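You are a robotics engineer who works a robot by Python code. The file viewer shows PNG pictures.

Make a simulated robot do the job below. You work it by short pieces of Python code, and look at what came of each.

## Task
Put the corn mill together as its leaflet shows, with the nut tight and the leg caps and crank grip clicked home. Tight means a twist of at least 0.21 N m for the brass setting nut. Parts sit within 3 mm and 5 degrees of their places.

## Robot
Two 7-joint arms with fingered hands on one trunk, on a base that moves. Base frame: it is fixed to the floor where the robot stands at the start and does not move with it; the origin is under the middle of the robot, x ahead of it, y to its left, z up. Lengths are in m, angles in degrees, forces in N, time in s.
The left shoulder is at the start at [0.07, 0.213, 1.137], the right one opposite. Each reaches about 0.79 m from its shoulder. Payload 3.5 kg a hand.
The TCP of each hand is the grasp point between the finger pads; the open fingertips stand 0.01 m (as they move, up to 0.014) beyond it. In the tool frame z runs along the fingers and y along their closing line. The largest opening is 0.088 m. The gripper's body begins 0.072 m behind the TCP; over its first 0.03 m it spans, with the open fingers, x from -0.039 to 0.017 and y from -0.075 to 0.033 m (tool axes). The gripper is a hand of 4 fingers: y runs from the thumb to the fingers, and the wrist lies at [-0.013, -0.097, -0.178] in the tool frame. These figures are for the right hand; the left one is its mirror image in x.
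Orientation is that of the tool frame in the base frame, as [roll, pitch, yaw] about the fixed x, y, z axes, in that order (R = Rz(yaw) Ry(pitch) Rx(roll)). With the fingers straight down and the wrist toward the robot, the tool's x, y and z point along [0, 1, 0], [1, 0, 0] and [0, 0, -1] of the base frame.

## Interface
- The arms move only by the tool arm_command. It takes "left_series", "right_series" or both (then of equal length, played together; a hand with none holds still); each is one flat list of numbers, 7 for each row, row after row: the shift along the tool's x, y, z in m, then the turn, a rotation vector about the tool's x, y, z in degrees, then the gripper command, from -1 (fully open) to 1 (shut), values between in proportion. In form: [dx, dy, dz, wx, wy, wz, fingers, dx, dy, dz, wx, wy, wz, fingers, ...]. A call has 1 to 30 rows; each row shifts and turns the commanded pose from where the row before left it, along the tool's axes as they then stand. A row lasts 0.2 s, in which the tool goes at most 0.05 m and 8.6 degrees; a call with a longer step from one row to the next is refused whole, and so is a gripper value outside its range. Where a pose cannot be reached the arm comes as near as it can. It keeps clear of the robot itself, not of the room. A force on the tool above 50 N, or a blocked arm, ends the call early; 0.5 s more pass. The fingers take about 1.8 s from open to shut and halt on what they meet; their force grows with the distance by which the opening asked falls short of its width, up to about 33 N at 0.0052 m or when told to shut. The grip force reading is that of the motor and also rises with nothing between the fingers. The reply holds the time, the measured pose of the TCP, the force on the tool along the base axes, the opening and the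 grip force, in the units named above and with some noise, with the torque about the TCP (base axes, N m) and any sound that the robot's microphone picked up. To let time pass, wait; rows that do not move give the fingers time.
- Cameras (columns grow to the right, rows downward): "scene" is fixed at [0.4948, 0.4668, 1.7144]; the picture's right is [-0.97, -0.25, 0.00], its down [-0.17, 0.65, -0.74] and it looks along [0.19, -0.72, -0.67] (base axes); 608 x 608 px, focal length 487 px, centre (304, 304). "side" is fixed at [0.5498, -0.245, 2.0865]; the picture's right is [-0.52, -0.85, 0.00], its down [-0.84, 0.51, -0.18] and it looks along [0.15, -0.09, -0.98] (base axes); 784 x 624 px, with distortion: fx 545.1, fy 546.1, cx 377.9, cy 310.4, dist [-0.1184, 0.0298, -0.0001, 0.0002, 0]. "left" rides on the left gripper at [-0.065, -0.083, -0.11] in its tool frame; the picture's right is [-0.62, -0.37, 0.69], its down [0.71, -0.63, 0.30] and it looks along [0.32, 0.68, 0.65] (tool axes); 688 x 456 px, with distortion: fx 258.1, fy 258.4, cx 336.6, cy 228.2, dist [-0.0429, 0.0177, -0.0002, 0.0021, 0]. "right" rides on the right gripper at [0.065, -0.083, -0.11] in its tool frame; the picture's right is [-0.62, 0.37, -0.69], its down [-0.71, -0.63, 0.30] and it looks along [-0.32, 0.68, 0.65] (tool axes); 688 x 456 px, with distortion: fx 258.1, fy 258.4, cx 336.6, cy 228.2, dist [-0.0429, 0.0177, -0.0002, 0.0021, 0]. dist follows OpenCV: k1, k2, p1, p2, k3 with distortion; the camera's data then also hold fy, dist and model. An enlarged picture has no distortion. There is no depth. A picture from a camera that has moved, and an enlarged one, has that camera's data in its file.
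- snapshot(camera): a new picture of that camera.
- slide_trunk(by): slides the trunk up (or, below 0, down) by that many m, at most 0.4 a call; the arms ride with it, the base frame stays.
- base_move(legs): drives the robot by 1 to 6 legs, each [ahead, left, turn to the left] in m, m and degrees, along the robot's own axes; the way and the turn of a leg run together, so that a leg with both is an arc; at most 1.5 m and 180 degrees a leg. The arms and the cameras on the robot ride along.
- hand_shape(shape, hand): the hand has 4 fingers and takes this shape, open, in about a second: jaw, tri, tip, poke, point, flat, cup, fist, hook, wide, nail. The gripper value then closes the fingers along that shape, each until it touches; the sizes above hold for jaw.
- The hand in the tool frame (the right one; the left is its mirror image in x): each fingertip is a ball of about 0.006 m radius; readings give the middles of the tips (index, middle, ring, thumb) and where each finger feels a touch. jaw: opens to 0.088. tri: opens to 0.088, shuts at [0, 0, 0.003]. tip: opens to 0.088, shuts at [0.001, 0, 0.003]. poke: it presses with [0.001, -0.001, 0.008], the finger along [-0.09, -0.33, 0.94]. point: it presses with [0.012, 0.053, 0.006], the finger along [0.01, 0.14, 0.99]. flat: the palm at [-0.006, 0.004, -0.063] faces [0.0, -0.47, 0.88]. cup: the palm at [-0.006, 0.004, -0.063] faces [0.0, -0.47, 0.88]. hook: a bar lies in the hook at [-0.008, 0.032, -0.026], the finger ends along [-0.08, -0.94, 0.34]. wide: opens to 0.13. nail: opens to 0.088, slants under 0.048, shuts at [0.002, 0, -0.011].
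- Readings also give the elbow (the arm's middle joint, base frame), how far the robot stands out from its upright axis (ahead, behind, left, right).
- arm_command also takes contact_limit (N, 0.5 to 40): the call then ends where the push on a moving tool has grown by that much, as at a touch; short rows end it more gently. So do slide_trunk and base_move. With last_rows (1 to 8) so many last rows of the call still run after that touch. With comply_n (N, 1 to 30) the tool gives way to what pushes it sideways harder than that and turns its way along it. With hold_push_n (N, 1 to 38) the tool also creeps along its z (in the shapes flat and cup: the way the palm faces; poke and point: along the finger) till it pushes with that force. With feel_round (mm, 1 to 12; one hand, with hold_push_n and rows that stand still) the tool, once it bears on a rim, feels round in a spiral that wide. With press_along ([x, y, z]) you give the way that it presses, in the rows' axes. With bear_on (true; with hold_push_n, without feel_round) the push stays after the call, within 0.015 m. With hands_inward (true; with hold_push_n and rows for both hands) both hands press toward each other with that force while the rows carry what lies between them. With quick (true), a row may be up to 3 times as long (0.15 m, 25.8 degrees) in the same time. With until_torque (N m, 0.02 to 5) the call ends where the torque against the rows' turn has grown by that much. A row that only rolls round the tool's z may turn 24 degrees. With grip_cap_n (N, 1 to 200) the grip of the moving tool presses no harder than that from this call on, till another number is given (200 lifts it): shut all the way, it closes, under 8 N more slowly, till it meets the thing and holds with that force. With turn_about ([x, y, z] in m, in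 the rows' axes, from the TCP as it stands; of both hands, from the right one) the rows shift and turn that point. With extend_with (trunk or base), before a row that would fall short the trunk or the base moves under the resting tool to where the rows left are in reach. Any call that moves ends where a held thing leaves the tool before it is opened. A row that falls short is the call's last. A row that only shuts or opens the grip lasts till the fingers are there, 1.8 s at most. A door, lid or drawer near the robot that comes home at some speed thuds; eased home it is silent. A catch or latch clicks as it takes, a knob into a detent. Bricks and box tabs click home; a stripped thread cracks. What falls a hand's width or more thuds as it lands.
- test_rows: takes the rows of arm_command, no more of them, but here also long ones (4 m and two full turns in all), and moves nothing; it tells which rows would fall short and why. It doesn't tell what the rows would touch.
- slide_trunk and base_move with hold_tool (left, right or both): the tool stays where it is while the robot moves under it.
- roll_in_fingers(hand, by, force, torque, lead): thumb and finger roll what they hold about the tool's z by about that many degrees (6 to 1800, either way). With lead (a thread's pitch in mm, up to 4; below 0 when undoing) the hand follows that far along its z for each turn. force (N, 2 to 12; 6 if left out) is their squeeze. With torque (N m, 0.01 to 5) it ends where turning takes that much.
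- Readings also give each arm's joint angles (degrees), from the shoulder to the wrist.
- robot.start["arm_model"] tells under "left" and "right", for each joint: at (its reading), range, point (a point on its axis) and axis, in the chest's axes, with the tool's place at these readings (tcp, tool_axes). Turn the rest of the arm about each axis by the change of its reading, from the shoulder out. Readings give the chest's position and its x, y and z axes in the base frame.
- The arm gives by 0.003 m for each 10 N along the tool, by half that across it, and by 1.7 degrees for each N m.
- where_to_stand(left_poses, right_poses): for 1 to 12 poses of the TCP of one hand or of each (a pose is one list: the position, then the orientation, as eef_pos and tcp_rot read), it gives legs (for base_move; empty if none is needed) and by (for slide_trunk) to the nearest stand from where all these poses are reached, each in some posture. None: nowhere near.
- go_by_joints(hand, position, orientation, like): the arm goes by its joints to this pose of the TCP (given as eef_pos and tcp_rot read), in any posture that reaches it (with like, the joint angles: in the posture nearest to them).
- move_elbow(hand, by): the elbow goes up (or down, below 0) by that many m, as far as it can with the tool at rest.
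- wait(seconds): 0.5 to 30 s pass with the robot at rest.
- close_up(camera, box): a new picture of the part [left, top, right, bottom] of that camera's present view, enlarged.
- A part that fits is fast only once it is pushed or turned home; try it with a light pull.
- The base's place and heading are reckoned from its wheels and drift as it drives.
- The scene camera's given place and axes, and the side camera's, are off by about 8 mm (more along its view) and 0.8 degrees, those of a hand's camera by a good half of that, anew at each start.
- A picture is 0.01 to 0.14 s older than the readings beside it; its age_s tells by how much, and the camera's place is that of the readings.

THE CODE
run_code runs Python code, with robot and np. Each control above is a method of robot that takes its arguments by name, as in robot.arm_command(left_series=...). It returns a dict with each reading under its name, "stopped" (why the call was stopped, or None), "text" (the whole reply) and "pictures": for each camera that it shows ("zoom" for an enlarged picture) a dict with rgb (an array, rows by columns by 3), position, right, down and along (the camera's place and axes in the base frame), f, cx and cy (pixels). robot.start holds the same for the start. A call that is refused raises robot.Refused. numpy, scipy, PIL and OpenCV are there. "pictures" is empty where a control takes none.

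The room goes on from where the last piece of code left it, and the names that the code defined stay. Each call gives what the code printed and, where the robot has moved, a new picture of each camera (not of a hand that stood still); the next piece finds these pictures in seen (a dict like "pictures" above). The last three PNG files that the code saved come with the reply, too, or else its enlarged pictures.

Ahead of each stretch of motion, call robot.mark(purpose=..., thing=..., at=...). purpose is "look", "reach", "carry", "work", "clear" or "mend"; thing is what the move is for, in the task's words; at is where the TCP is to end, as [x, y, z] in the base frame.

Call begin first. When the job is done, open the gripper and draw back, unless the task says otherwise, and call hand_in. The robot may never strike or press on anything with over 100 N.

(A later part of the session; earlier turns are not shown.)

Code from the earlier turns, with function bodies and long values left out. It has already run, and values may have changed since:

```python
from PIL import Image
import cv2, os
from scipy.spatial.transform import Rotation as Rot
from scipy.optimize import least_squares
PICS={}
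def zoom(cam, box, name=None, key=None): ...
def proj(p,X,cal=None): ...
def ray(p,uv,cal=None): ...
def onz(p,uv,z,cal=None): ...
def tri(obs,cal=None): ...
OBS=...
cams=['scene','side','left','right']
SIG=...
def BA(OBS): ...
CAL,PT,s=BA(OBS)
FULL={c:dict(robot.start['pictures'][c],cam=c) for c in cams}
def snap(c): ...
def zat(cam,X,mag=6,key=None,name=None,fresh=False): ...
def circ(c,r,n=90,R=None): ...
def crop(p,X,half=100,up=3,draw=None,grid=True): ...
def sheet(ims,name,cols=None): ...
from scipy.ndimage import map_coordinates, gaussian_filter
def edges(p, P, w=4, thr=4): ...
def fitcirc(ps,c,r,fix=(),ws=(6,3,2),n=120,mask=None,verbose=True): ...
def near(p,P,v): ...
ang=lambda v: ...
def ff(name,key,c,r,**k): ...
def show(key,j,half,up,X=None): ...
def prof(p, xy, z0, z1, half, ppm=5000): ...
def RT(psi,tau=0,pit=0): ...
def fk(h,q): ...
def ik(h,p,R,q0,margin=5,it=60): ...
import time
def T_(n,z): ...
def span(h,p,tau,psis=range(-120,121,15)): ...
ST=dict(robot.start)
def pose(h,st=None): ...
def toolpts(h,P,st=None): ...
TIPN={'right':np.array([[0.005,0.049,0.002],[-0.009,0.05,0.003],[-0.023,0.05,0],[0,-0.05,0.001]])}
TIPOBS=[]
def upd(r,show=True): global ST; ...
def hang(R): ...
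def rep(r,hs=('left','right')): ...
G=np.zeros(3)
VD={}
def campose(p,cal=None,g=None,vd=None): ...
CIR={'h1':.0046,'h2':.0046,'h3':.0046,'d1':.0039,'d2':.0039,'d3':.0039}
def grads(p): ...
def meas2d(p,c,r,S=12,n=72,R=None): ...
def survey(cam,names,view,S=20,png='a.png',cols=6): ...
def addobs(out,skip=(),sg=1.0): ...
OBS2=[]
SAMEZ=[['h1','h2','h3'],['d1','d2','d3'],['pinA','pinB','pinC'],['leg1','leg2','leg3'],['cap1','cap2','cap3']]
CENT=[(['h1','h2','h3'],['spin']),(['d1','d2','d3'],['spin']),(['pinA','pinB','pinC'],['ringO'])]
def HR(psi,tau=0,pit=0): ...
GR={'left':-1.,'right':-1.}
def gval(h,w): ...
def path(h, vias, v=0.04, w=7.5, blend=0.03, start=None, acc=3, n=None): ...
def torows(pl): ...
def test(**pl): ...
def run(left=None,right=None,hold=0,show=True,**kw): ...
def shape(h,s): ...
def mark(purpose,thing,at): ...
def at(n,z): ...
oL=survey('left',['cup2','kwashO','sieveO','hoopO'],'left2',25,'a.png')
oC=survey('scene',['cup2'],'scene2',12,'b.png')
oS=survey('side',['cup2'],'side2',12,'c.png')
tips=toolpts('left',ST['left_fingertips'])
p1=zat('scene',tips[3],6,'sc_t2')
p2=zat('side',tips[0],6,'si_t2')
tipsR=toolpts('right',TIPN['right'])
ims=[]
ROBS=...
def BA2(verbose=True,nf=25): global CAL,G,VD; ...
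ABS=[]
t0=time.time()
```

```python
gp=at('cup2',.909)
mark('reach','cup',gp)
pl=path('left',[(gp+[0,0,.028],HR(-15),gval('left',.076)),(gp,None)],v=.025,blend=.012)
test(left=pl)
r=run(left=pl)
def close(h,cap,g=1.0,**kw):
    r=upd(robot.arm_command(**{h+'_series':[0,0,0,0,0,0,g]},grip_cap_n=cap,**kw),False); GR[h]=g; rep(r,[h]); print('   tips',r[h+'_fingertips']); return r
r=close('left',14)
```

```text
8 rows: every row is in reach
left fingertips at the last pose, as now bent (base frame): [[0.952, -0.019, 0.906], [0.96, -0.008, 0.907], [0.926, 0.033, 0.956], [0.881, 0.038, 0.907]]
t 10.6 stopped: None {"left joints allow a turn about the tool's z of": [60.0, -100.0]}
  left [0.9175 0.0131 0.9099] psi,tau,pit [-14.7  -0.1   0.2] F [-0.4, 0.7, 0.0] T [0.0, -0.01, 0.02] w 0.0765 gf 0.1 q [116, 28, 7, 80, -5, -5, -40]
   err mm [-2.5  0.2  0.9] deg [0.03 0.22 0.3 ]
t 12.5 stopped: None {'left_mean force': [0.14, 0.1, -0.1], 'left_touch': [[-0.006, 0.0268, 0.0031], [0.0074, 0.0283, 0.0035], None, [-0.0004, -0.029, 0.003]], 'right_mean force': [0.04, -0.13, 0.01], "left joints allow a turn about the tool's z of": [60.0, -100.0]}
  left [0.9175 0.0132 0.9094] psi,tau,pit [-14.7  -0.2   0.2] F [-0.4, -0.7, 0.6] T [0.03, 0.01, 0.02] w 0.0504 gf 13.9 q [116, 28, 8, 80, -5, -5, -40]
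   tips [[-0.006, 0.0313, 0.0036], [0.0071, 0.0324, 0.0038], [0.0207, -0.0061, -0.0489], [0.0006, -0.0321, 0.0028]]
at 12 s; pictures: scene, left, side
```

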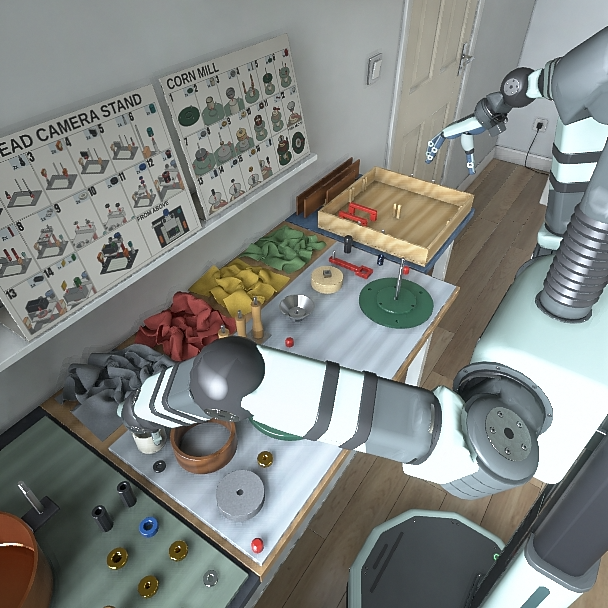

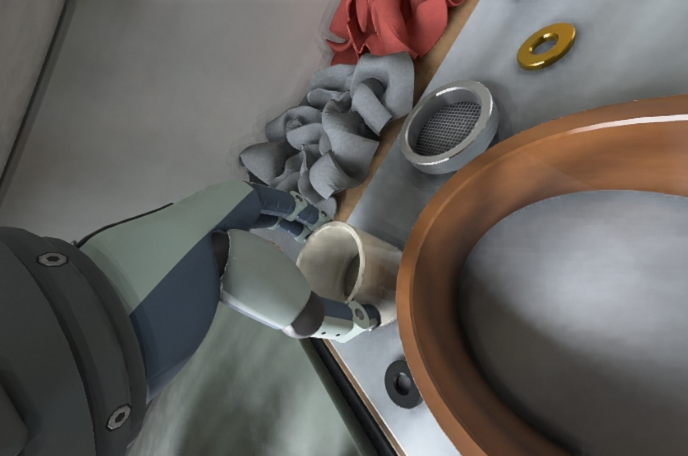

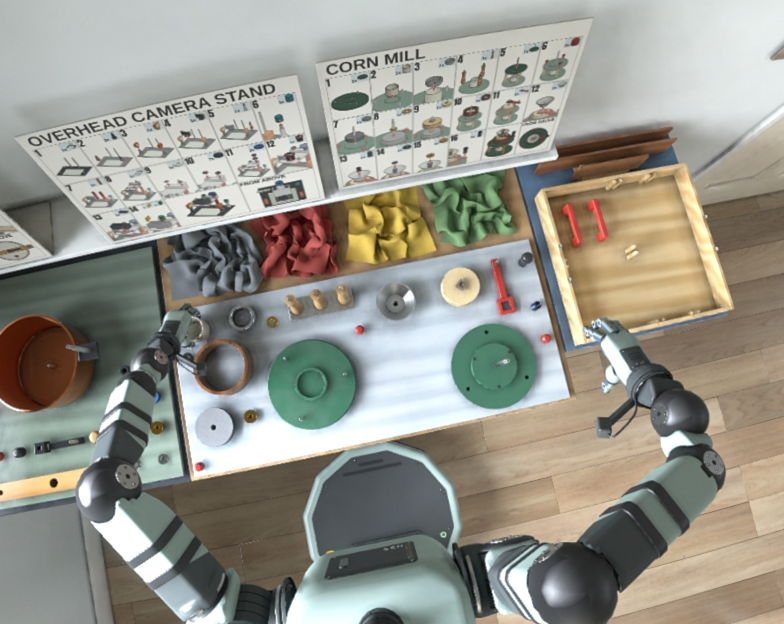

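```python
PT['cup3']=toolpts('left',[0,0,0])[0]; PT['cup3'][2]=PT['cup2'][2]; CIR['cup3']=.029
oL=survey('left',['cup3','sieveO','bwashO'],'left3',25,'a.png')
addobs(oL,skip=('cup3',),sg=3); BA2(False)
k,uv=oL['cup3']; X=onz(PICS[k],uv,PT['cup2'][2]); p,R=pose('left'); print('cup rim in tool',R.T@(X-p))
HELD=R.T@(X-p)
BCX=at('ringO',0)
goal=at('ringO',PT['ringO'][2]+.038+.008)
mark('carry','cup',goal-[0,0,.014])
pl=path('left',[(p+[0,0,.085],None),(goal+[0,0,.05],HR(-25)),(goal,None)],blend=.04)
test(left=pl)
r=run(left=pl,hold=2)
```

```text
cup rim in tool [ 0.0019  0.0015 -0.0117]
13 rows: every row is in reach
left fingertips at the last pose, as now bent (base frame): [[0.697, -0.18, 0.937], [0.707, -0.171, 0.937], [0.69, -0.134, 0.99], [0.657, -0.131, 0.937]]
t 16.3 stopped: None {'left_mean force': [0.34, -0.11, -0.92], 'left_touch': [[-0.006, 0.0274, 0.0032], [0.0063, 0.0278, 0.0028], None, [-0.0006, -0.0279, 0.002]], 'right_mean force': [-0.23, -0.06, -0.04], "left joints allow a turn about the tool's z of": [170.0, -60.0]}
  left [ 0.6798 -0.1527  0.939 ] psi,tau,pit [-25.3   0.1   0. ] F [-0.2, -0.8, -0.5] T [-0.03, 0.02, 0.0] w 0.05 gf 13.8 q [131, 5, 22, 126, 9, 28, -18]
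   err mm [ 1.  -0.1 -1. ] deg [ 0.07 -0.07 -0.3 ]
at 16 s; pictures: scene, left, side, a.png
```

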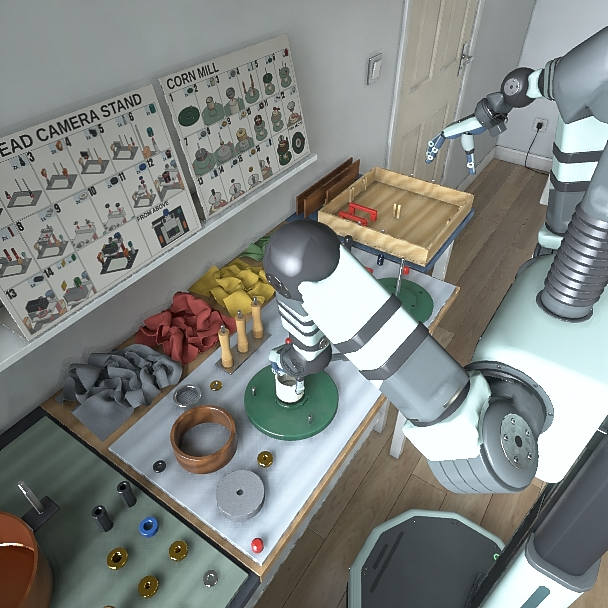

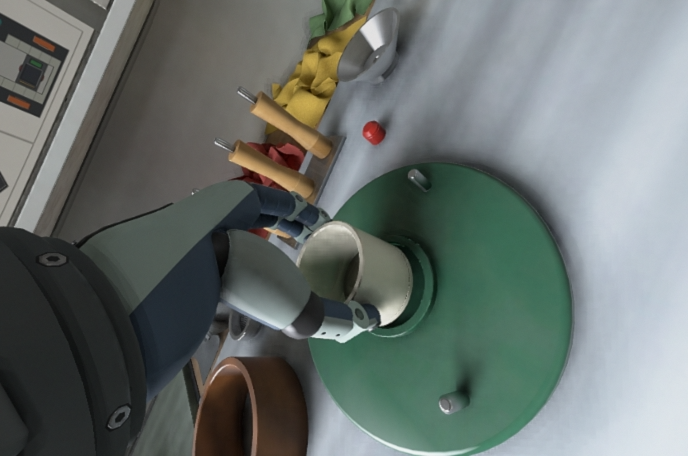

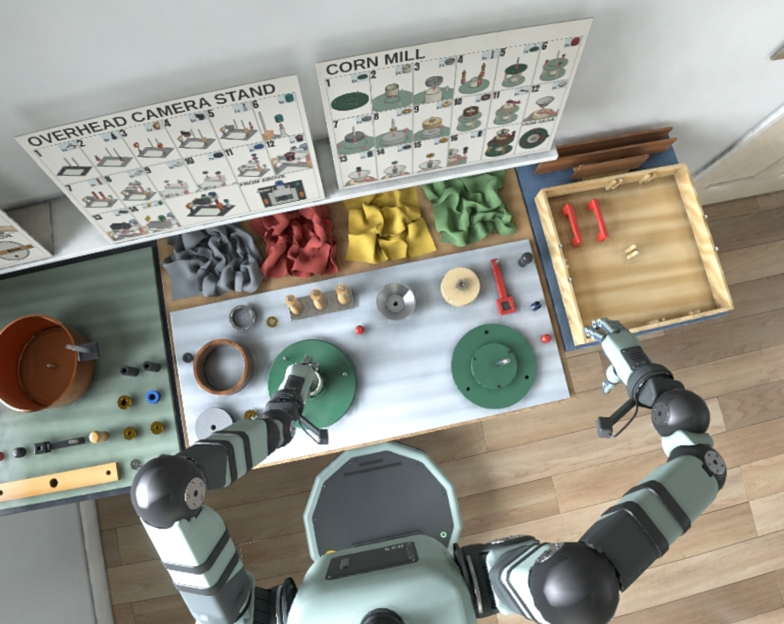

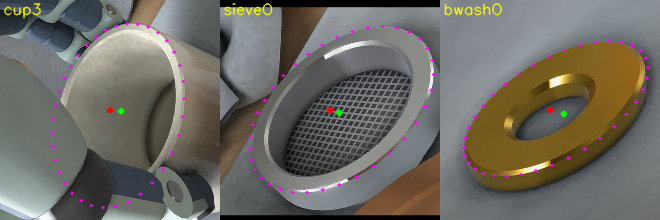

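```python
def zbox(cam,P,view=None,key=None,pad=1.15,fresh=True):
    if fresh: snap(cam)
    Fp=FULL[cam]; H,W=Fp['rgb'].shape[:2]; q=proj(Fp,np.array(P)); c=(q.max(0)+q.min(0))/2; ext=np.ptp(q,axis=0)*pad
    mag=max(1.05,min(6,W/ext[0],H/ext[1])); w,h=W/mag,H/mag
    l=min(max(c[0]-w/2,0),W-w); t=min(max(c[1]-h/2,0),H-h)
    p=zoom(cam,[l,t,l+w,t+h],None,key)
    if view and cam in('left','right'): p['view']=view
    return p
def zcyl(cam,xy,z0,z1,r,**k): return zbox(cam,np.vstack([circ(at(xy,z0),r,16),circ(at(xy,z1),r,16)]),**k)
def ovl(p,draw,up=1.5,col=(255,0,255)):
    im=cv2.resize(np.ascontiguousarray(p['rgb']),None,fx=up,fy=up,interpolation=cv2.INTER_CUBIC)
    for d in draw:
        P,c=d if isinstance(d,tuple) else (d,col); P=np.atleast_2d(P); q=(proj(p,P)+.5)*up-.5
        for a in q:
            if np.all(np.abs(a)<1e4): cv2.circle(im,(int(a[0]*16),int(a[1]*16)),14 if len(q)>4 else 36,c,-1,cv2.LINE_AA,4)
    return im
GRN=(0,255,0)
oL=survey('left',['pinB','pinC','cap2','leg2','leg3','hopperI'],'left4',25,'a.png')
p,R=pose('left'); rim=p+R@np.array([0,0,-.011]); rz=PT['ringO'][2]
ps=[zcyl(c,'ringO',rz-.006,rim[2],.038,view='left4') for c in ['left','scene']]
dr=[circ(rim,.029),circ(rim-[0,0,.05],.029),(circ(PT['ringO'],.036),GRN),(circ(PT['ringO'],.030),GRN)]
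sheet([ovl(q,dr) for q in ps],'b.png')
```

```text
at 16 s; pictures: a.png
```

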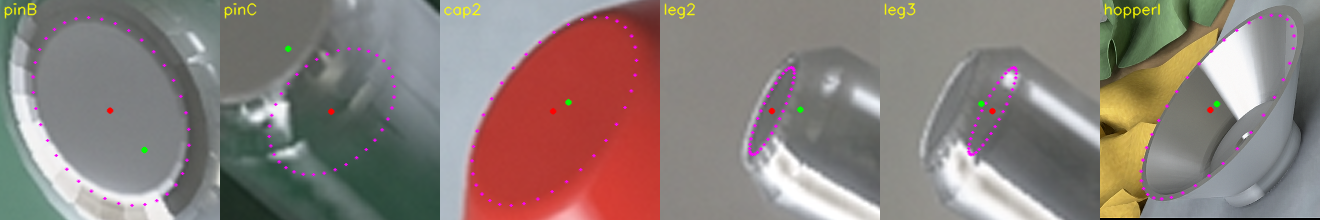

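View /workdir/runs/start0/b.png

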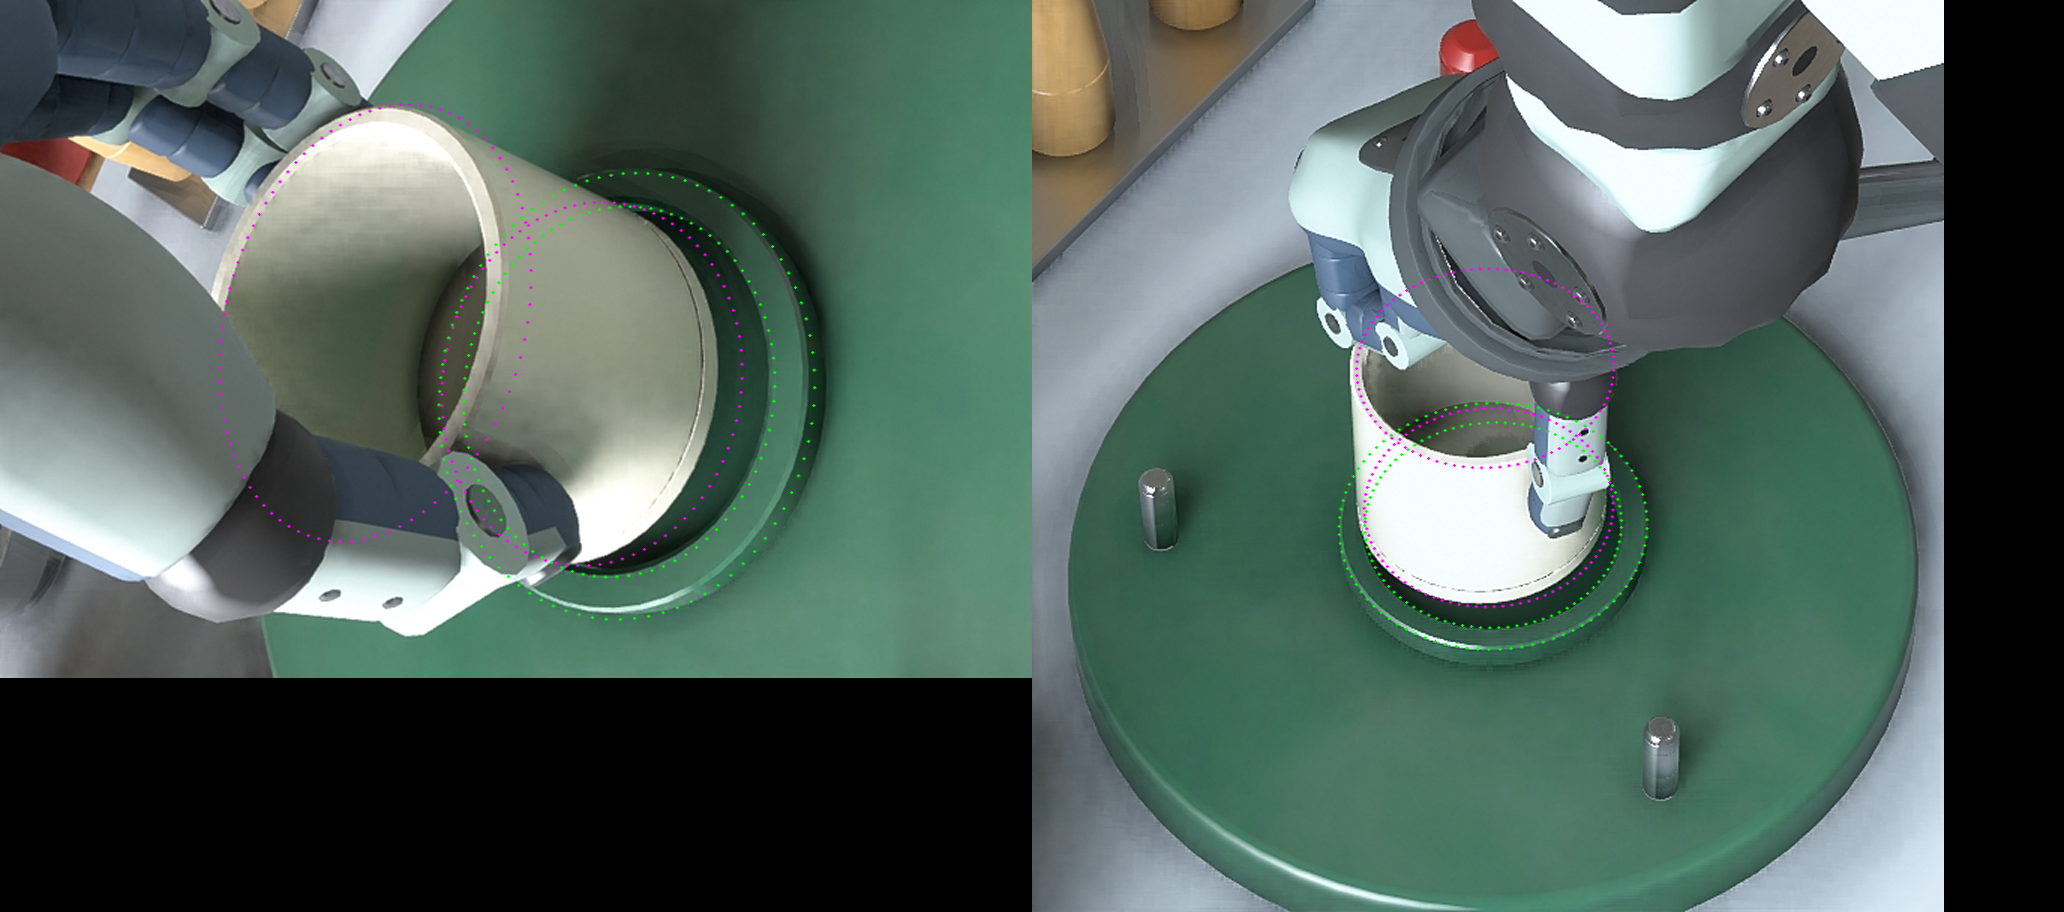

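```python
LOOSE={'bwashO','kwashO','sieveO','cupO','cup2','hoopO','ringO','hopperI','bwash','kwash','sieve','cup','hoop','nut','spring','grip'}
def WM(n,k,sg):
    if n not in LOOSE: return np.eye(2)/sg
    p=PICS[k]; e=proj(p,PT[n]+[0,0,.0008])-proj(p,PT[n]); L=np.linalg.norm(e); e/=L
    return np.array([e/np.hypot(sg,L),np.array([e[1],-e[0]])/sg])
def BA2(verbose=True,nf=25):
    global CAL,G,VD
    allo=[(n,k,np.array(uv,float),.8) for n in OBS for k,uv in OBS[n].items()]+OBS2
    names=sorted({o[0] for o in allo}); ni={n:i for i,n in enumerate(names)}
    views=sorted({PICS[o[1]].get('view') for o in allo if PICS[o[1]].get('view')})
    II=np.array([ni[o[0]] for o in allo]); UV=np.array([o[2] for o in allo]); WW=np.array([WM(o[0],o[1],o[3]) for o in allo])
    grp={}; GI=[]
    for o in allo:
        p=PICS[o[1]]; sig=(p['cam'],p.get('view'),p.get('ep',1) if p['cam'] in('left','right') else 0,tuple(np.round(p['position'],5)),tuple(np.round(p['along'],5)),tuple(np.round(p['right'],5)))
        GI.append(grp.setdefault(sig,(len(grp),p))[0])
    gp=[v[1] for v in grp.values()]; GI=np.array(GI); KF=np.array([[PICS[o[1]]['f'],PICS[o[1]]['cx'],PICS[o[1]]['cy']] for o in allo])
    X0=np.array([PT[n] for n in names]); nv=len(views); VS=np.r_[[.0004]*3,[np.radians(.1)]*3]
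    def unpack(v): return {c:v[6*i:6*i+6] for i,c in enumerate(cams)},v[24:27],{w:v[27+6*i:33+6*i] for i,w in enumerate(views)},v[27+6*nv:].reshape(-1,3)
    def pj(p,X,cal,g,vd):
        o,R=campose(p,cal,g,vd); Y=(X-o)@R; return np.array([p['f']*Y[0]/Y[2]+p['cx'],p['f']*Y[1]/Y[2]+p['cy']])
    def res(v,split=False):
        cal,g,vd,X=unpack(v); cp=[campose(p,cal,g,vd) for p in gp]; O=np.array([c[0] for c in cp])[GI]; RR=np.array([c[1] for c in cp])[GI]
        Y=np.einsum('ni,nij->nj',X[II]-O,RR); e=np.einsum('nij,nj->ni',WW,KF[:,:1]*Y[:,:2]/Y[:,2:]+KF[:,1:]-UV)
        if split: return e
        r=[e.ravel()]
        for k,Xt,uv,sg in TIPOBS: r.append((pj(PICS[k],Xt,cal,np.zeros(3),{})-uv)/sg)
        for k,Xt,uv,sg in ROBS: r.append((pj(PICS[k],Xt,cal,g,vd)-uv)/sg)
        for c in cams: r.append(cal[c]/SIG[c])
        r.append(g/[.006,.006,.01])
        for w in views: r.append(vd[w]/VS)
        for gr in SAMEZ: z=X[[ni[n] for n in gr],2]; r.append((z-z.mean())/.0001)
        for a,b in CENT: r.append((X[[ni[n] for n in a],:2].mean(0)-X[[ni[n] for n in b],:2].mean(0))/.0001)
        for n,ax,val,sg in ABS: r.append([(X[ni[n],ax]-val)/sg])
        r.append(((X-X0)/.1).ravel())
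        return np.concatenate(r)
    v0=np.r_[np.concatenate([CAL[c] for c in cams]),G,np.concatenate([VD.get(w,np.zeros(6)) for w in views]),X0.ravel()]
    s=least_squares(res,v0,loss='soft_l1',f_scale=1.5,x_scale=1e-3,max_nfev=nf)
    CAL,G,VD,X=unpack(s.x)
    for n,x in zip(names,X): PT[n]=x.copy()
    if verbose:
        cov=np.linalg.inv(s.jac.T@s.jac); sd=np.sqrt(np.diag(cov))
        for i,c in enumerate(cams): print(c,(CAL[c][:3]*1000).round(1),np.degrees(CAL[c][3:]).round(2),'sd',(sd[6*i:6*i+3]*1000).round(1))
        print('G',G[:2]*1000,np.degrees(G[2]).round(2),'cost',round(s.cost),len(s.fun),s.nfev)
        print(' '.join(f'{w}:{(VD[w][:3]*1000).round(1).tolist()}{np.degrees(VD[w][3:]).round(2).tolist()}' for w in views[-12:]))
        e=res(s.x,True); print('bad',[(allo[j][1],allo[j][0],e[j].round(1).tolist()) for j in range(len(e)) if np.abs(e[j]).max()>3])
        print('tips',[tuple((pj(PICS[k],Xt,CAL,np.zeros(3),{})-uv).round().tolist()) for k,Xt,uv,sg in TIPOBS])
        print('rob',[tuple((pj(PICS[k],Xt,CAL,G,VD)-uv).round().tolist()) for k,Xt,uv,sg in ROBS])
        i=27+6*nv+3*ni['ringO']; print('ringO',PT['ringO'],'sd',sd[i:i+3]*1000)
TIPOBS[:]=[t for t in TIPOBS if not t[0].endswith('T')]
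addobs(oL,skip=('pinC','leg3','hopperI'),sg=2); BA2(False)
oL=survey('left',['pinC','leg3'],'left4',7,'a.png'); addobs(oL,sg=2); BA2()
def rect(p,xy,us,zs):
    o,_=campose(p); d=np.r_[np.array(xy[:2])-o[:2],0]; D=np.linalg.norm(d); d/=D; s=np.array([d[1],-d[0],0])
    U,ZZ=np.meshgrid(us,zs); P=np.r_[xy[:2],0]+U[...,None]*s+ZZ[...,None]*np.array([0,0,1.])
    q=proj(p,P.reshape(-1,3)).reshape(*U.shape,2).astype(np.float32)
    return cv2.remap(p['rgb'].astype(np.float32),q[...,0],q[...,1],cv2.INTER_CUBIC),s,D
def lat(p,xy,z0,z1,r,S=.003,dr=.0008):
    # sideways offset of an upright cylinder's outline from xy, as this camera sees it
    st=5e-5; us=np.arange(-r-S-dr-.002,r+S+dr+.002,st); im,s,D=rect(p,xy,us,np.linspace(z0,z1,30))
    g=np.sqrt(np.linalg.norm(gaussian_filter(im,(0,2,0),order=(0,1,0)),axis=2)).mean(0)
    ds=np.arange(-S,S,st); rs=np.arange(r-dr,r+dr,st)/np.sqrt(1-(r/D)**2)
    sc=np.interp(ds[:,None]-rs,us,g)*np.interp(ds[:,None]+rs,us,g); i,j=np.unravel_index(sc.argmax(),sc.shape)
    return s,ds[i],rs[j]*np.sqrt(1-(r/D)**2)
p,R=pose('left'); rim=p+R@np.array([0,0,-.011])
print('scene cup',lat(ps[1],rim,.905,.925,.0287))
sheet([prof(ps[0],PT['ringO'],.84,.96,.045,6000),prof(ps[1],PT['ringO'],.84,.96,.045,6000)],'b.png')
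print(p,PT['ringO'])
```

```text
scene [ 6.  -1.  -0.7] [ 0.58  0.05 -0.08] sd [1.9 1.7 1. ]
side [ -1.   -1.8 -12.2] [ 0.2   0.06 -0.06] sd [1.6 1.8 0.9]
left [ 2.2  3.9 -7.5] [ 0.61 -0.04 -0.13] sd [0.5 0.5 0.7]
right [-0.3 -2.1  2.2] [ 0.14 -0.29 -0.73] sd [0.7 0.6 1. ]
G [ 2.7078 -3.0934] -0.15 cost 76 528 6
left0:[-0.3, -0.2, -0.2][0.07, 0.01, -0.1] left1:[-0.1, 0.1, 0.2][-0.08, -0.13, -0.04] left2:[-0.2, -0.1, 0.2][0.05, -0.05, 0.0] left3:[0.4, 0.0, -0.1][0.0, 0.07, 0.03] left4:[0.3, 0.1, -0.1][0.02, 0.09, 0.09] right0:[-0.1, 0.1, 0.1][-0.01, -0.03, 0.02] right1:[-0.0, 0.1, -0.0][-0.02, -0.03, -0.07]
bad [('side1_spin', 'spin', [-1.4, -5.0])]
tips [(4.0, -0.0), (2.0, -6.0), (-2.0, -1.0), (-2.0, 1.0), (-1.0, -2.0), (2.0, 3.0)]
rob [(1.0, 1.0), (0.0, 0.0), (3.0, 4.0), (1.0, -2.0), (-2.0, 2.0), (-1.0, 2.0)]
ringO [ 0.6784 -0.1528  0.895 ] sd [0.479  0.4285 0.9255]
scene cup (array([-0.957, -0.29 ,  0.   ]), np.float64(-0.0008499999999999944), np.float64(0.02930000000000004))
[ 0.6798 -0.1527  0.939 ] [ 0.6784 -0.1528  0.895 ]
at 16 s; pictures: a.png, b.png
```

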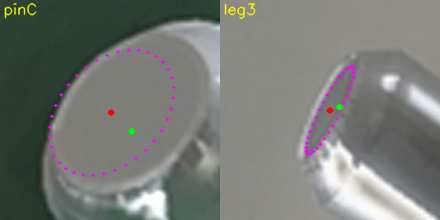

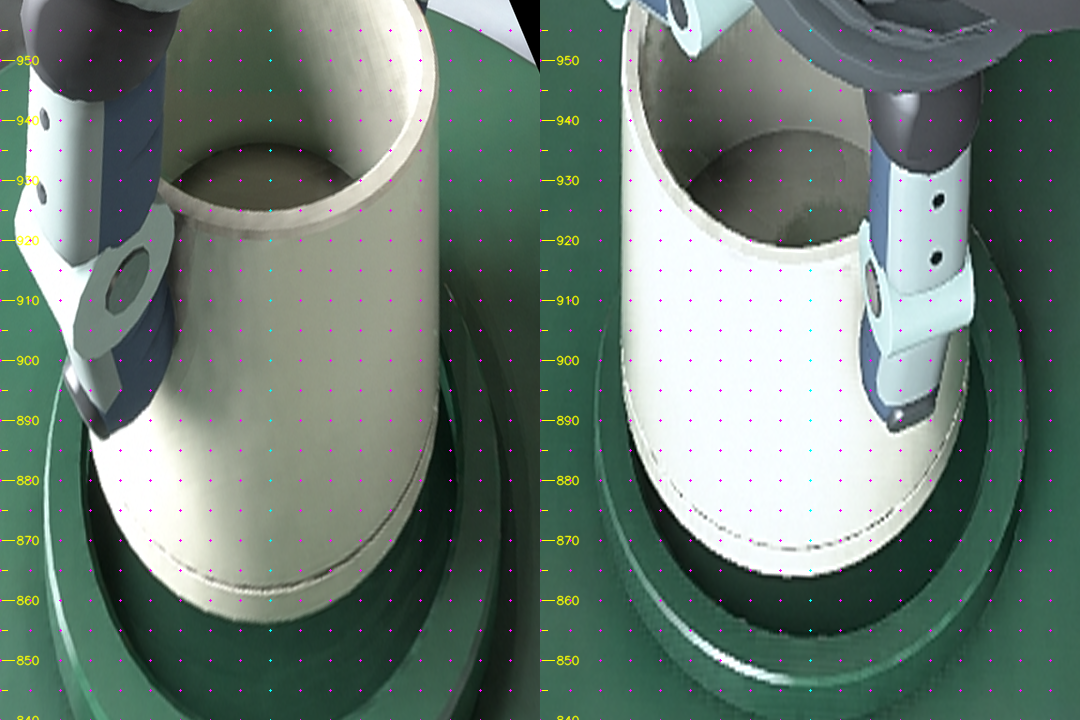

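```python
def steps(h,first,dzs,R=None,g=None):
    # one row to 'first', then rows straight down by dzs
    p0,R0=pose(h); R=R0 if R is None else R; g=GR[h] if g is None else g
    P=[np.array(a,float) for a in (first if np.ndim(first)>1 else [first])]
    for d in dzs: P.append(P[-1]-[0,0,d])
    return [(q,R,g) for q in P],(p0,R0)
p,R=pose('left')
mark('carry','cup',p+[-.002,-.0018,-.014])
r=run(left=steps('left',p+[-.002,-.0018,-.003],[.003,.003,.002,.002,.0015,.0015,.0015],HR(-25)),contact_limit=3)
```

```text
t 17.9 stopped: stopped in row 5 (left hand): the force on the tool changed by as much as was asked; the commanded pose now lies on the row's line, as far along as the tool got {'left_touch': [[-0.0063, 0.0275, 0.0033], [0.0075, 0.0272, 0.0031], None, [-0.0008, -0.028, 0.0026]], "left joints allow a turn about the tool's z of": [170.0, -60.0], 'stopped in row 5 (left hand)': "the force on the tool changed by as much as was asked; the commanded pose now lies on the row's line, as far along as the tool got"}
  left [ 0.6781 -0.1538  0.9316] psi,tau,pit [-24.7   0.2   0. ] F [0.9, 1.1, -0.7] T [0.05, -0.01, 0.02] w 0.0498 gf 14.0 q [130, 4, 23, 125, 10, 29, -16]
   err mm [ 0.3  0.7 10.1] deg [ 0.14 -0.14  0.3 ]
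at 18 s; pictures: scene, left, side
```

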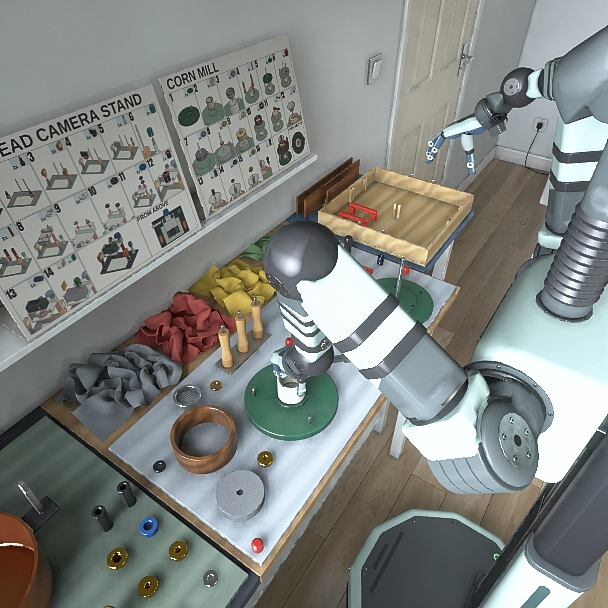

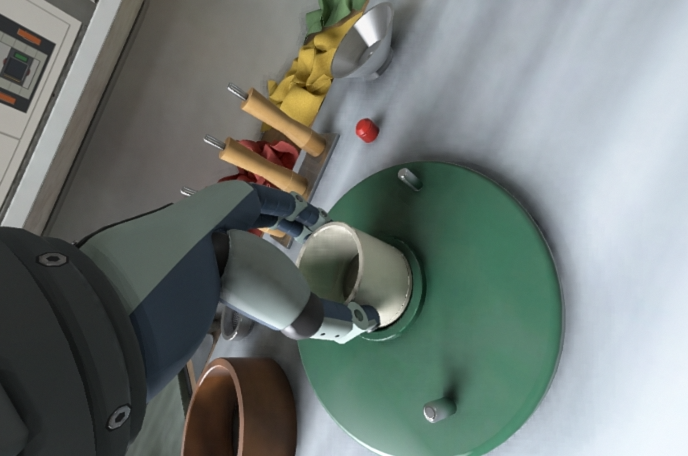

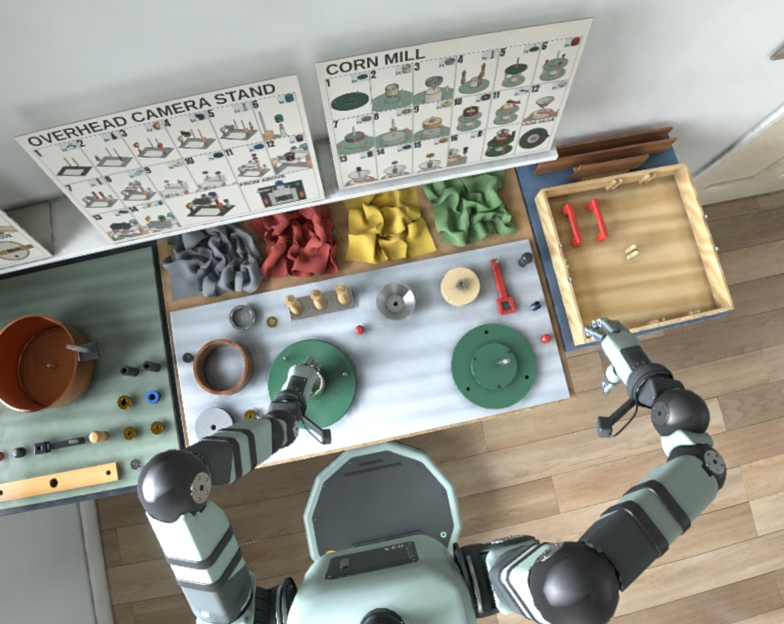

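```python
p,R=pose('left')
ps=[zcyl(c,'ringO',rz-.006,rz+.02,.038,view='left5') for c in ['left','scene']]
sheet([prof(ps[0],PT['ringO'],.83,.93,.045,8000),prof(ps[1],PT['ringO'],.83,.93,.045,8000)],'b.png')
print(lat(ps[1],PT['ringO'],.90,.92,.029))
```

```text
(array([-0.9576, -0.2881,  0.    ]), np.float64(0.0010500000000000101), np.float64(0.029350000000000036))
at 18 s; pictures: b.png
```

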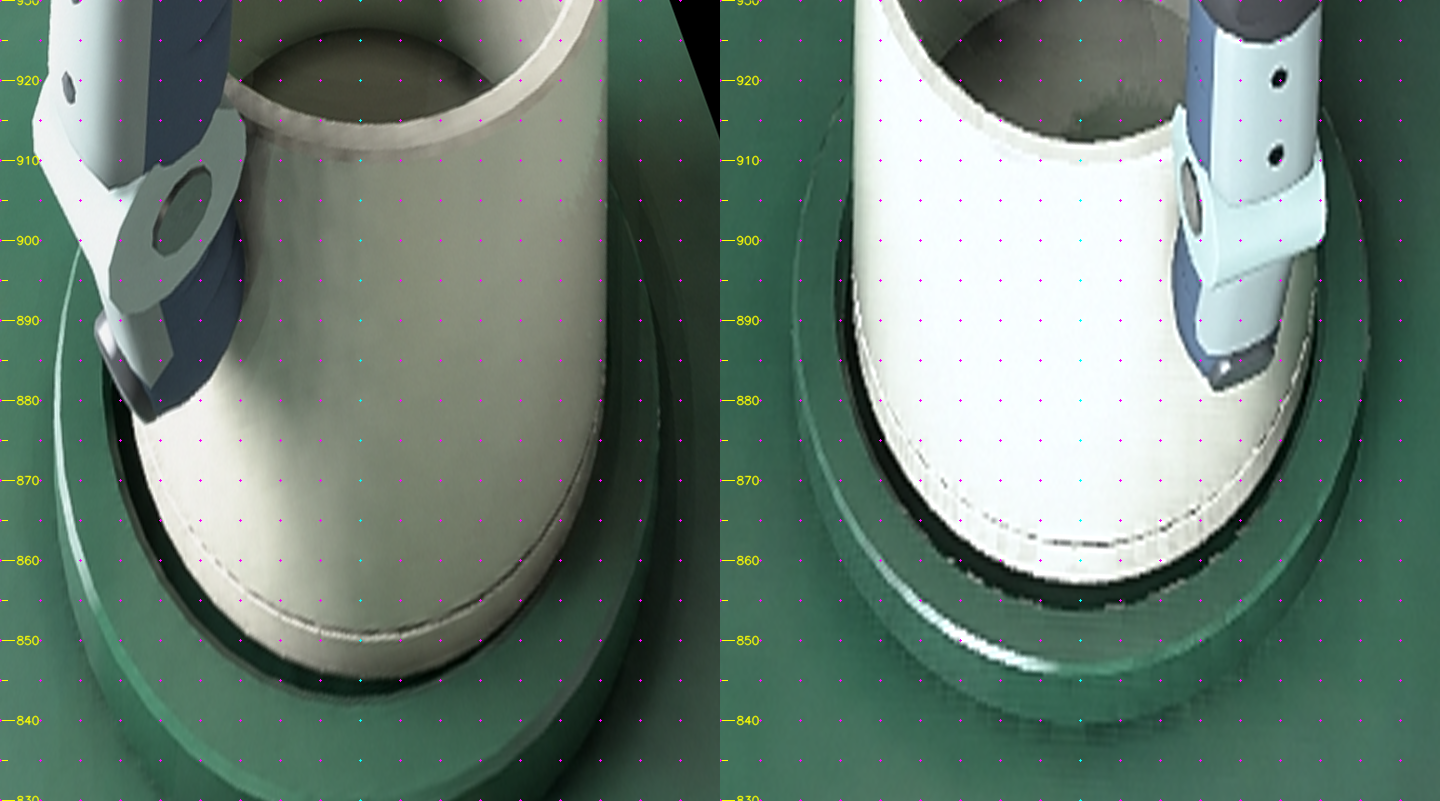

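```python
p,R=pose('left')
r=run(left=steps('left',p+[.0005,.0007,-.0005],[.0015]*6),contact_limit=5,hold=0)
ps=[zcyl(c,'ringO',rz-.006,rz+.02,.038,view='left5') for c in ['left','scene']]
sheet([prof(ps[0],PT['ringO'],.83,.93,.045,6000),prof(ps[1],PT['ringO'],.83,.93,.045,6000)],'b.png')
```

```text
t 19.9 stopped: stopped in row 7 (left hand): the force on the tool changed by as much as was asked; the commanded pose now lies on the row's line, as far along as the tool got {'left_touch': [[-0.006, 0.0265, 0.0033], [0.0079, 0.0269, 0.0032], None, [-0.001, -0.0298, 0.0033]], "left joints allow a turn about the tool's z of": [170.0, -70.0], 'stopped in row 7 (left hand)': "the force on the tool changed by as much as was asked; the commanded pose now lies on the row's line, as far along as the tool got"}
  left [ 0.6788 -0.1539  0.9248] psi,tau,pit [-24.8   0.3   0.2] F [0.1, 0.3, 0.3] T [-0.01, 0.05, -0.04] w 0.0505 gf 14.2 q [128, 4, 22, 124, 10, 29, -17]
   err mm [ 0.2 -0.8  2.7] deg [ 0.21  0.07 -0.1 ]
at 20 s; pictures: scene, left, side, b.png
```

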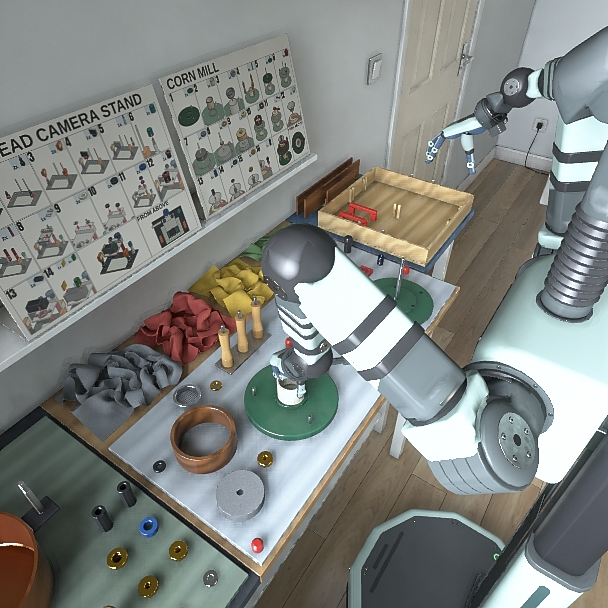

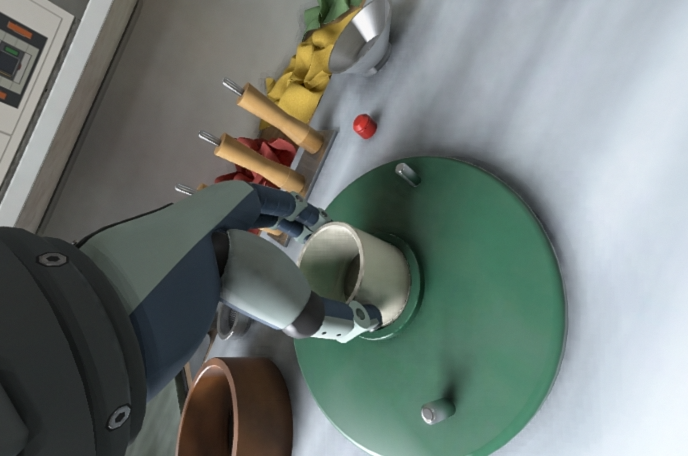

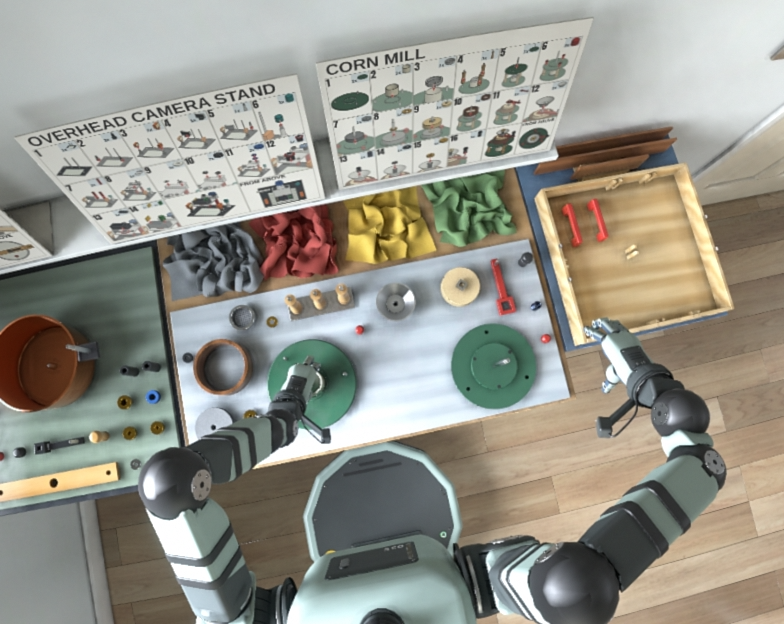

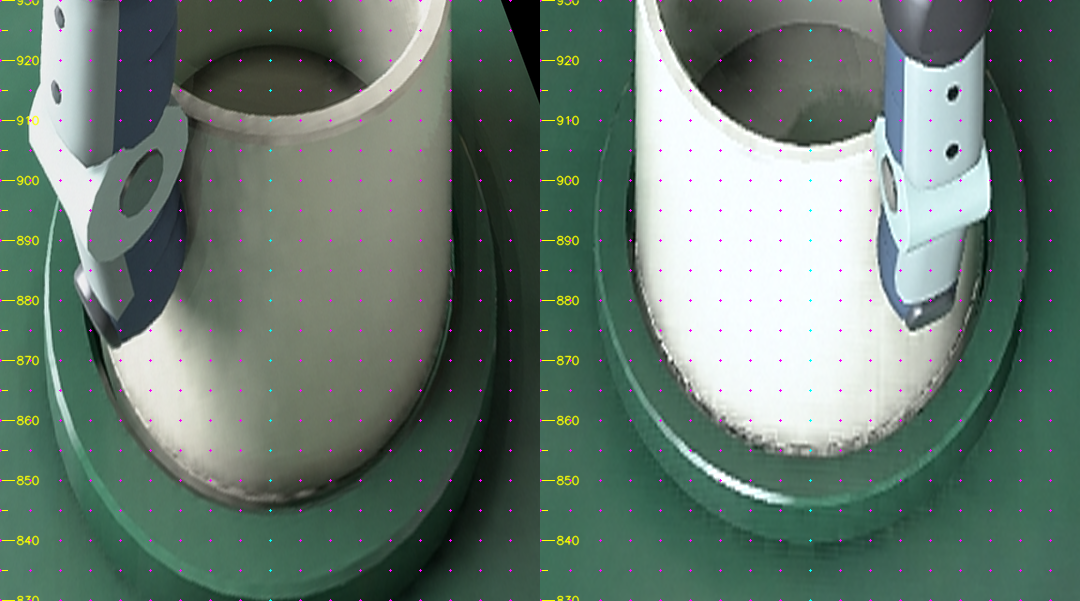

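```python
for i in range(5):
    q=snap('left'); print(q['position'],q['along'],q['age_s'])
p,R=pose('left'); print(p+R@np.array([-.065,-.083,-.11]))
CUPZ=p[2]
mark('clear','cup',p+[0,0,.05])
def opn(h,w,**kw):
    g=gval(h,w); r=upd(robot.arm_command(**{h+'_series':[0,0,0,0,0,0,g]},**kw),False); GR[h]=g; rep(r,[h]); return r
opn('left',.074)
sv=PT['sieveO'].copy(); print(sv)
mark('reach','sieve',at(sv,.886))
p,R=pose('left')
pl=path('left',[(p+[0,0,.055],None),([.80,-.07,.98],HR(-15)),(at(sv,.945),HR(-15)),(at(sv,.915),None)],blend=.03)
test(left=pl)
```

```text
[ 0.5744 -0.144   1.0353] [ 0.7153 -0.2456 -0.6542] 0.043
[ 0.5744 -0.144   1.0353] [ 0.7153 -0.2456 -0.6542] 0.043
[ 0.5744 -0.144   1.0353] [ 0.7153 -0.2456 -0.6542] 0.043
[ 0.5744 -0.144   1.0353] [ 0.7153 -0.2456 -0.6542] 0.043
[ 0.5744 -0.144   1.0353] [ 0.7153 -0.2456 -0.6542] 0.043
[ 0.5739 -0.1428  1.0347]
t 21.2 stopped: None {'left_mean force': [0.03, 0.44, 0.04], 'right_mean force': [0.01, 0.05, -0.23], "left joints allow a turn about the tool's z of": [170.0, -70.0]}
  left [ 0.6788 -0.1542  0.9246] psi,tau,pit [-24.7   0.2   0.1] F [-0.4, 0.7, 0.2] T [-0.03, -0.01, 0.01] w 0.0738 gf 0.1 q [128, 4, 22, 124, 10, 29, -17]
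[ 0.8891 -0.0938  0.8934]
10 rows: every row is in reach
left fingertips at the last pose, as now bent (base frame): [[0.919, -0.126, 0.912], [0.927, -0.113, 0.912], [0.896, -0.074, 0.963], [0.853, -0.07, 0.912]]
at 21 s; pictures: scene, left, side
```

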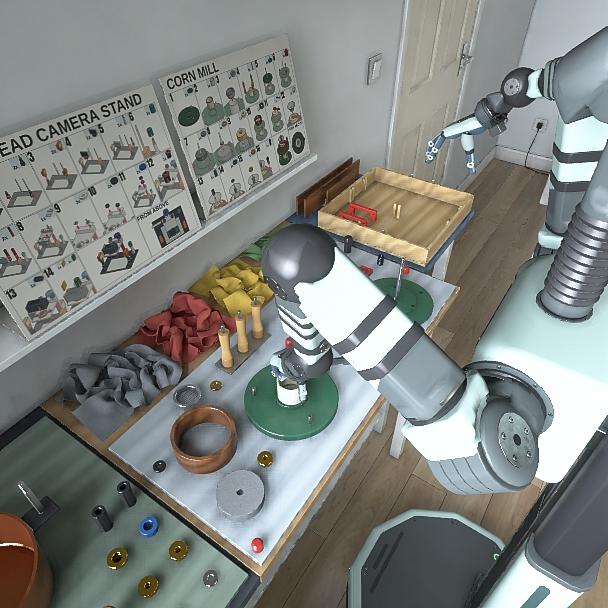

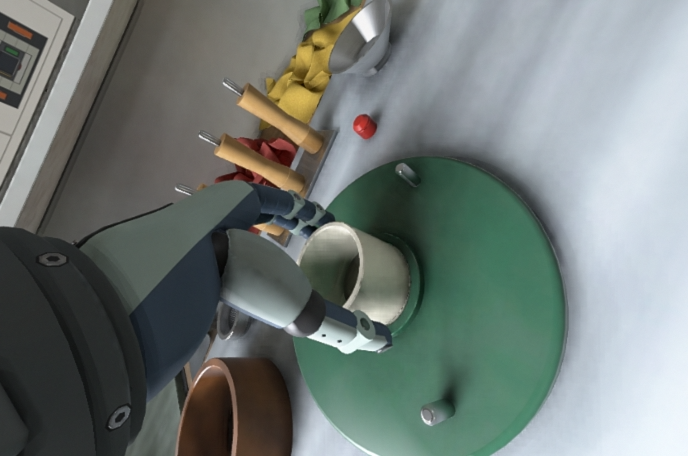

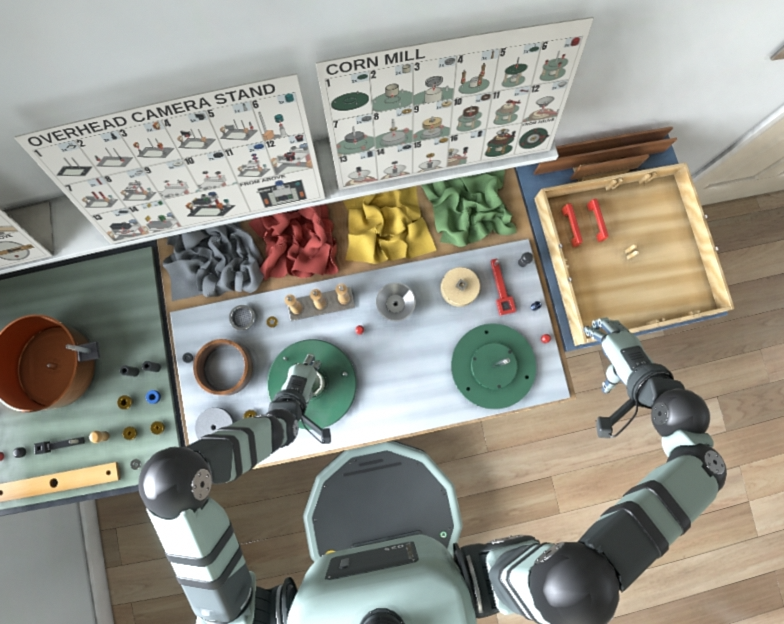

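```python
def camtool(h):
    q=snap(h); p,R=pose(h); Rc=np.array([q['right'],q['down'],q['along']]).T
    return R.T@(q['position']-p),R.T@Rc
CT={'left':[camtool('left')],'right':[camtool('right')]}
pl=path('left',[(p+[0,0,.055],None),([.80,-.10,.98],HR(-8)),(at(sv,.95),HR(0)),(at(sv,.915),None)],blend=.03)
r=run(left=pl)
CT['left'].append(camtool('left')); print([ (a*1000).round(1) for a,b in CT['left']],[np.degrees(Rot.from_matrix(b@CT['left'][0][1].T).as_rotvec()).round(2) for a,b in CT['left']])
CIR['sieveO']=.0285
oL=survey('left',['sieveO','bwashO','leg1'],'left6',15,'a.png')
for n,(k,uv) in oL.items(): print(n,(onz(PICS[k],uv,PT[n][2])-PT[n])*1000)
```

```text
t 23.7 stopped: None {"left joints allow a turn about the tool's z of": [90.0, -80.0]}
  left [ 0.8893 -0.0939  0.9143] psi,tau,pit [-0.2 -0.2 -0.1] F [0.2, 1.0, 0.7] T [0.0, 0.0, -0.03] w 0.0741 gf 0.0 q [116, 10, 14, 86, 11, 6, -11]
   err mm [ 0.2 -0.1 -0.7] deg [-0.22 -0.03 -0.2 ]
[array([ -65.7,  -81.8, -110.5]), array([ -66.4,  -83.1, -109.1])] [array([0., 0., 0.]), array([-0.09, -0.05, -0.25])]
sieveO [0.1949 0.8388 0.    ]
bwashO [-0.3463  0.4152  0.    ]
leg1 [ 2.1626 -2.375   0.    ]
at 24 s; pictures: scene, left, side, a.png
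```

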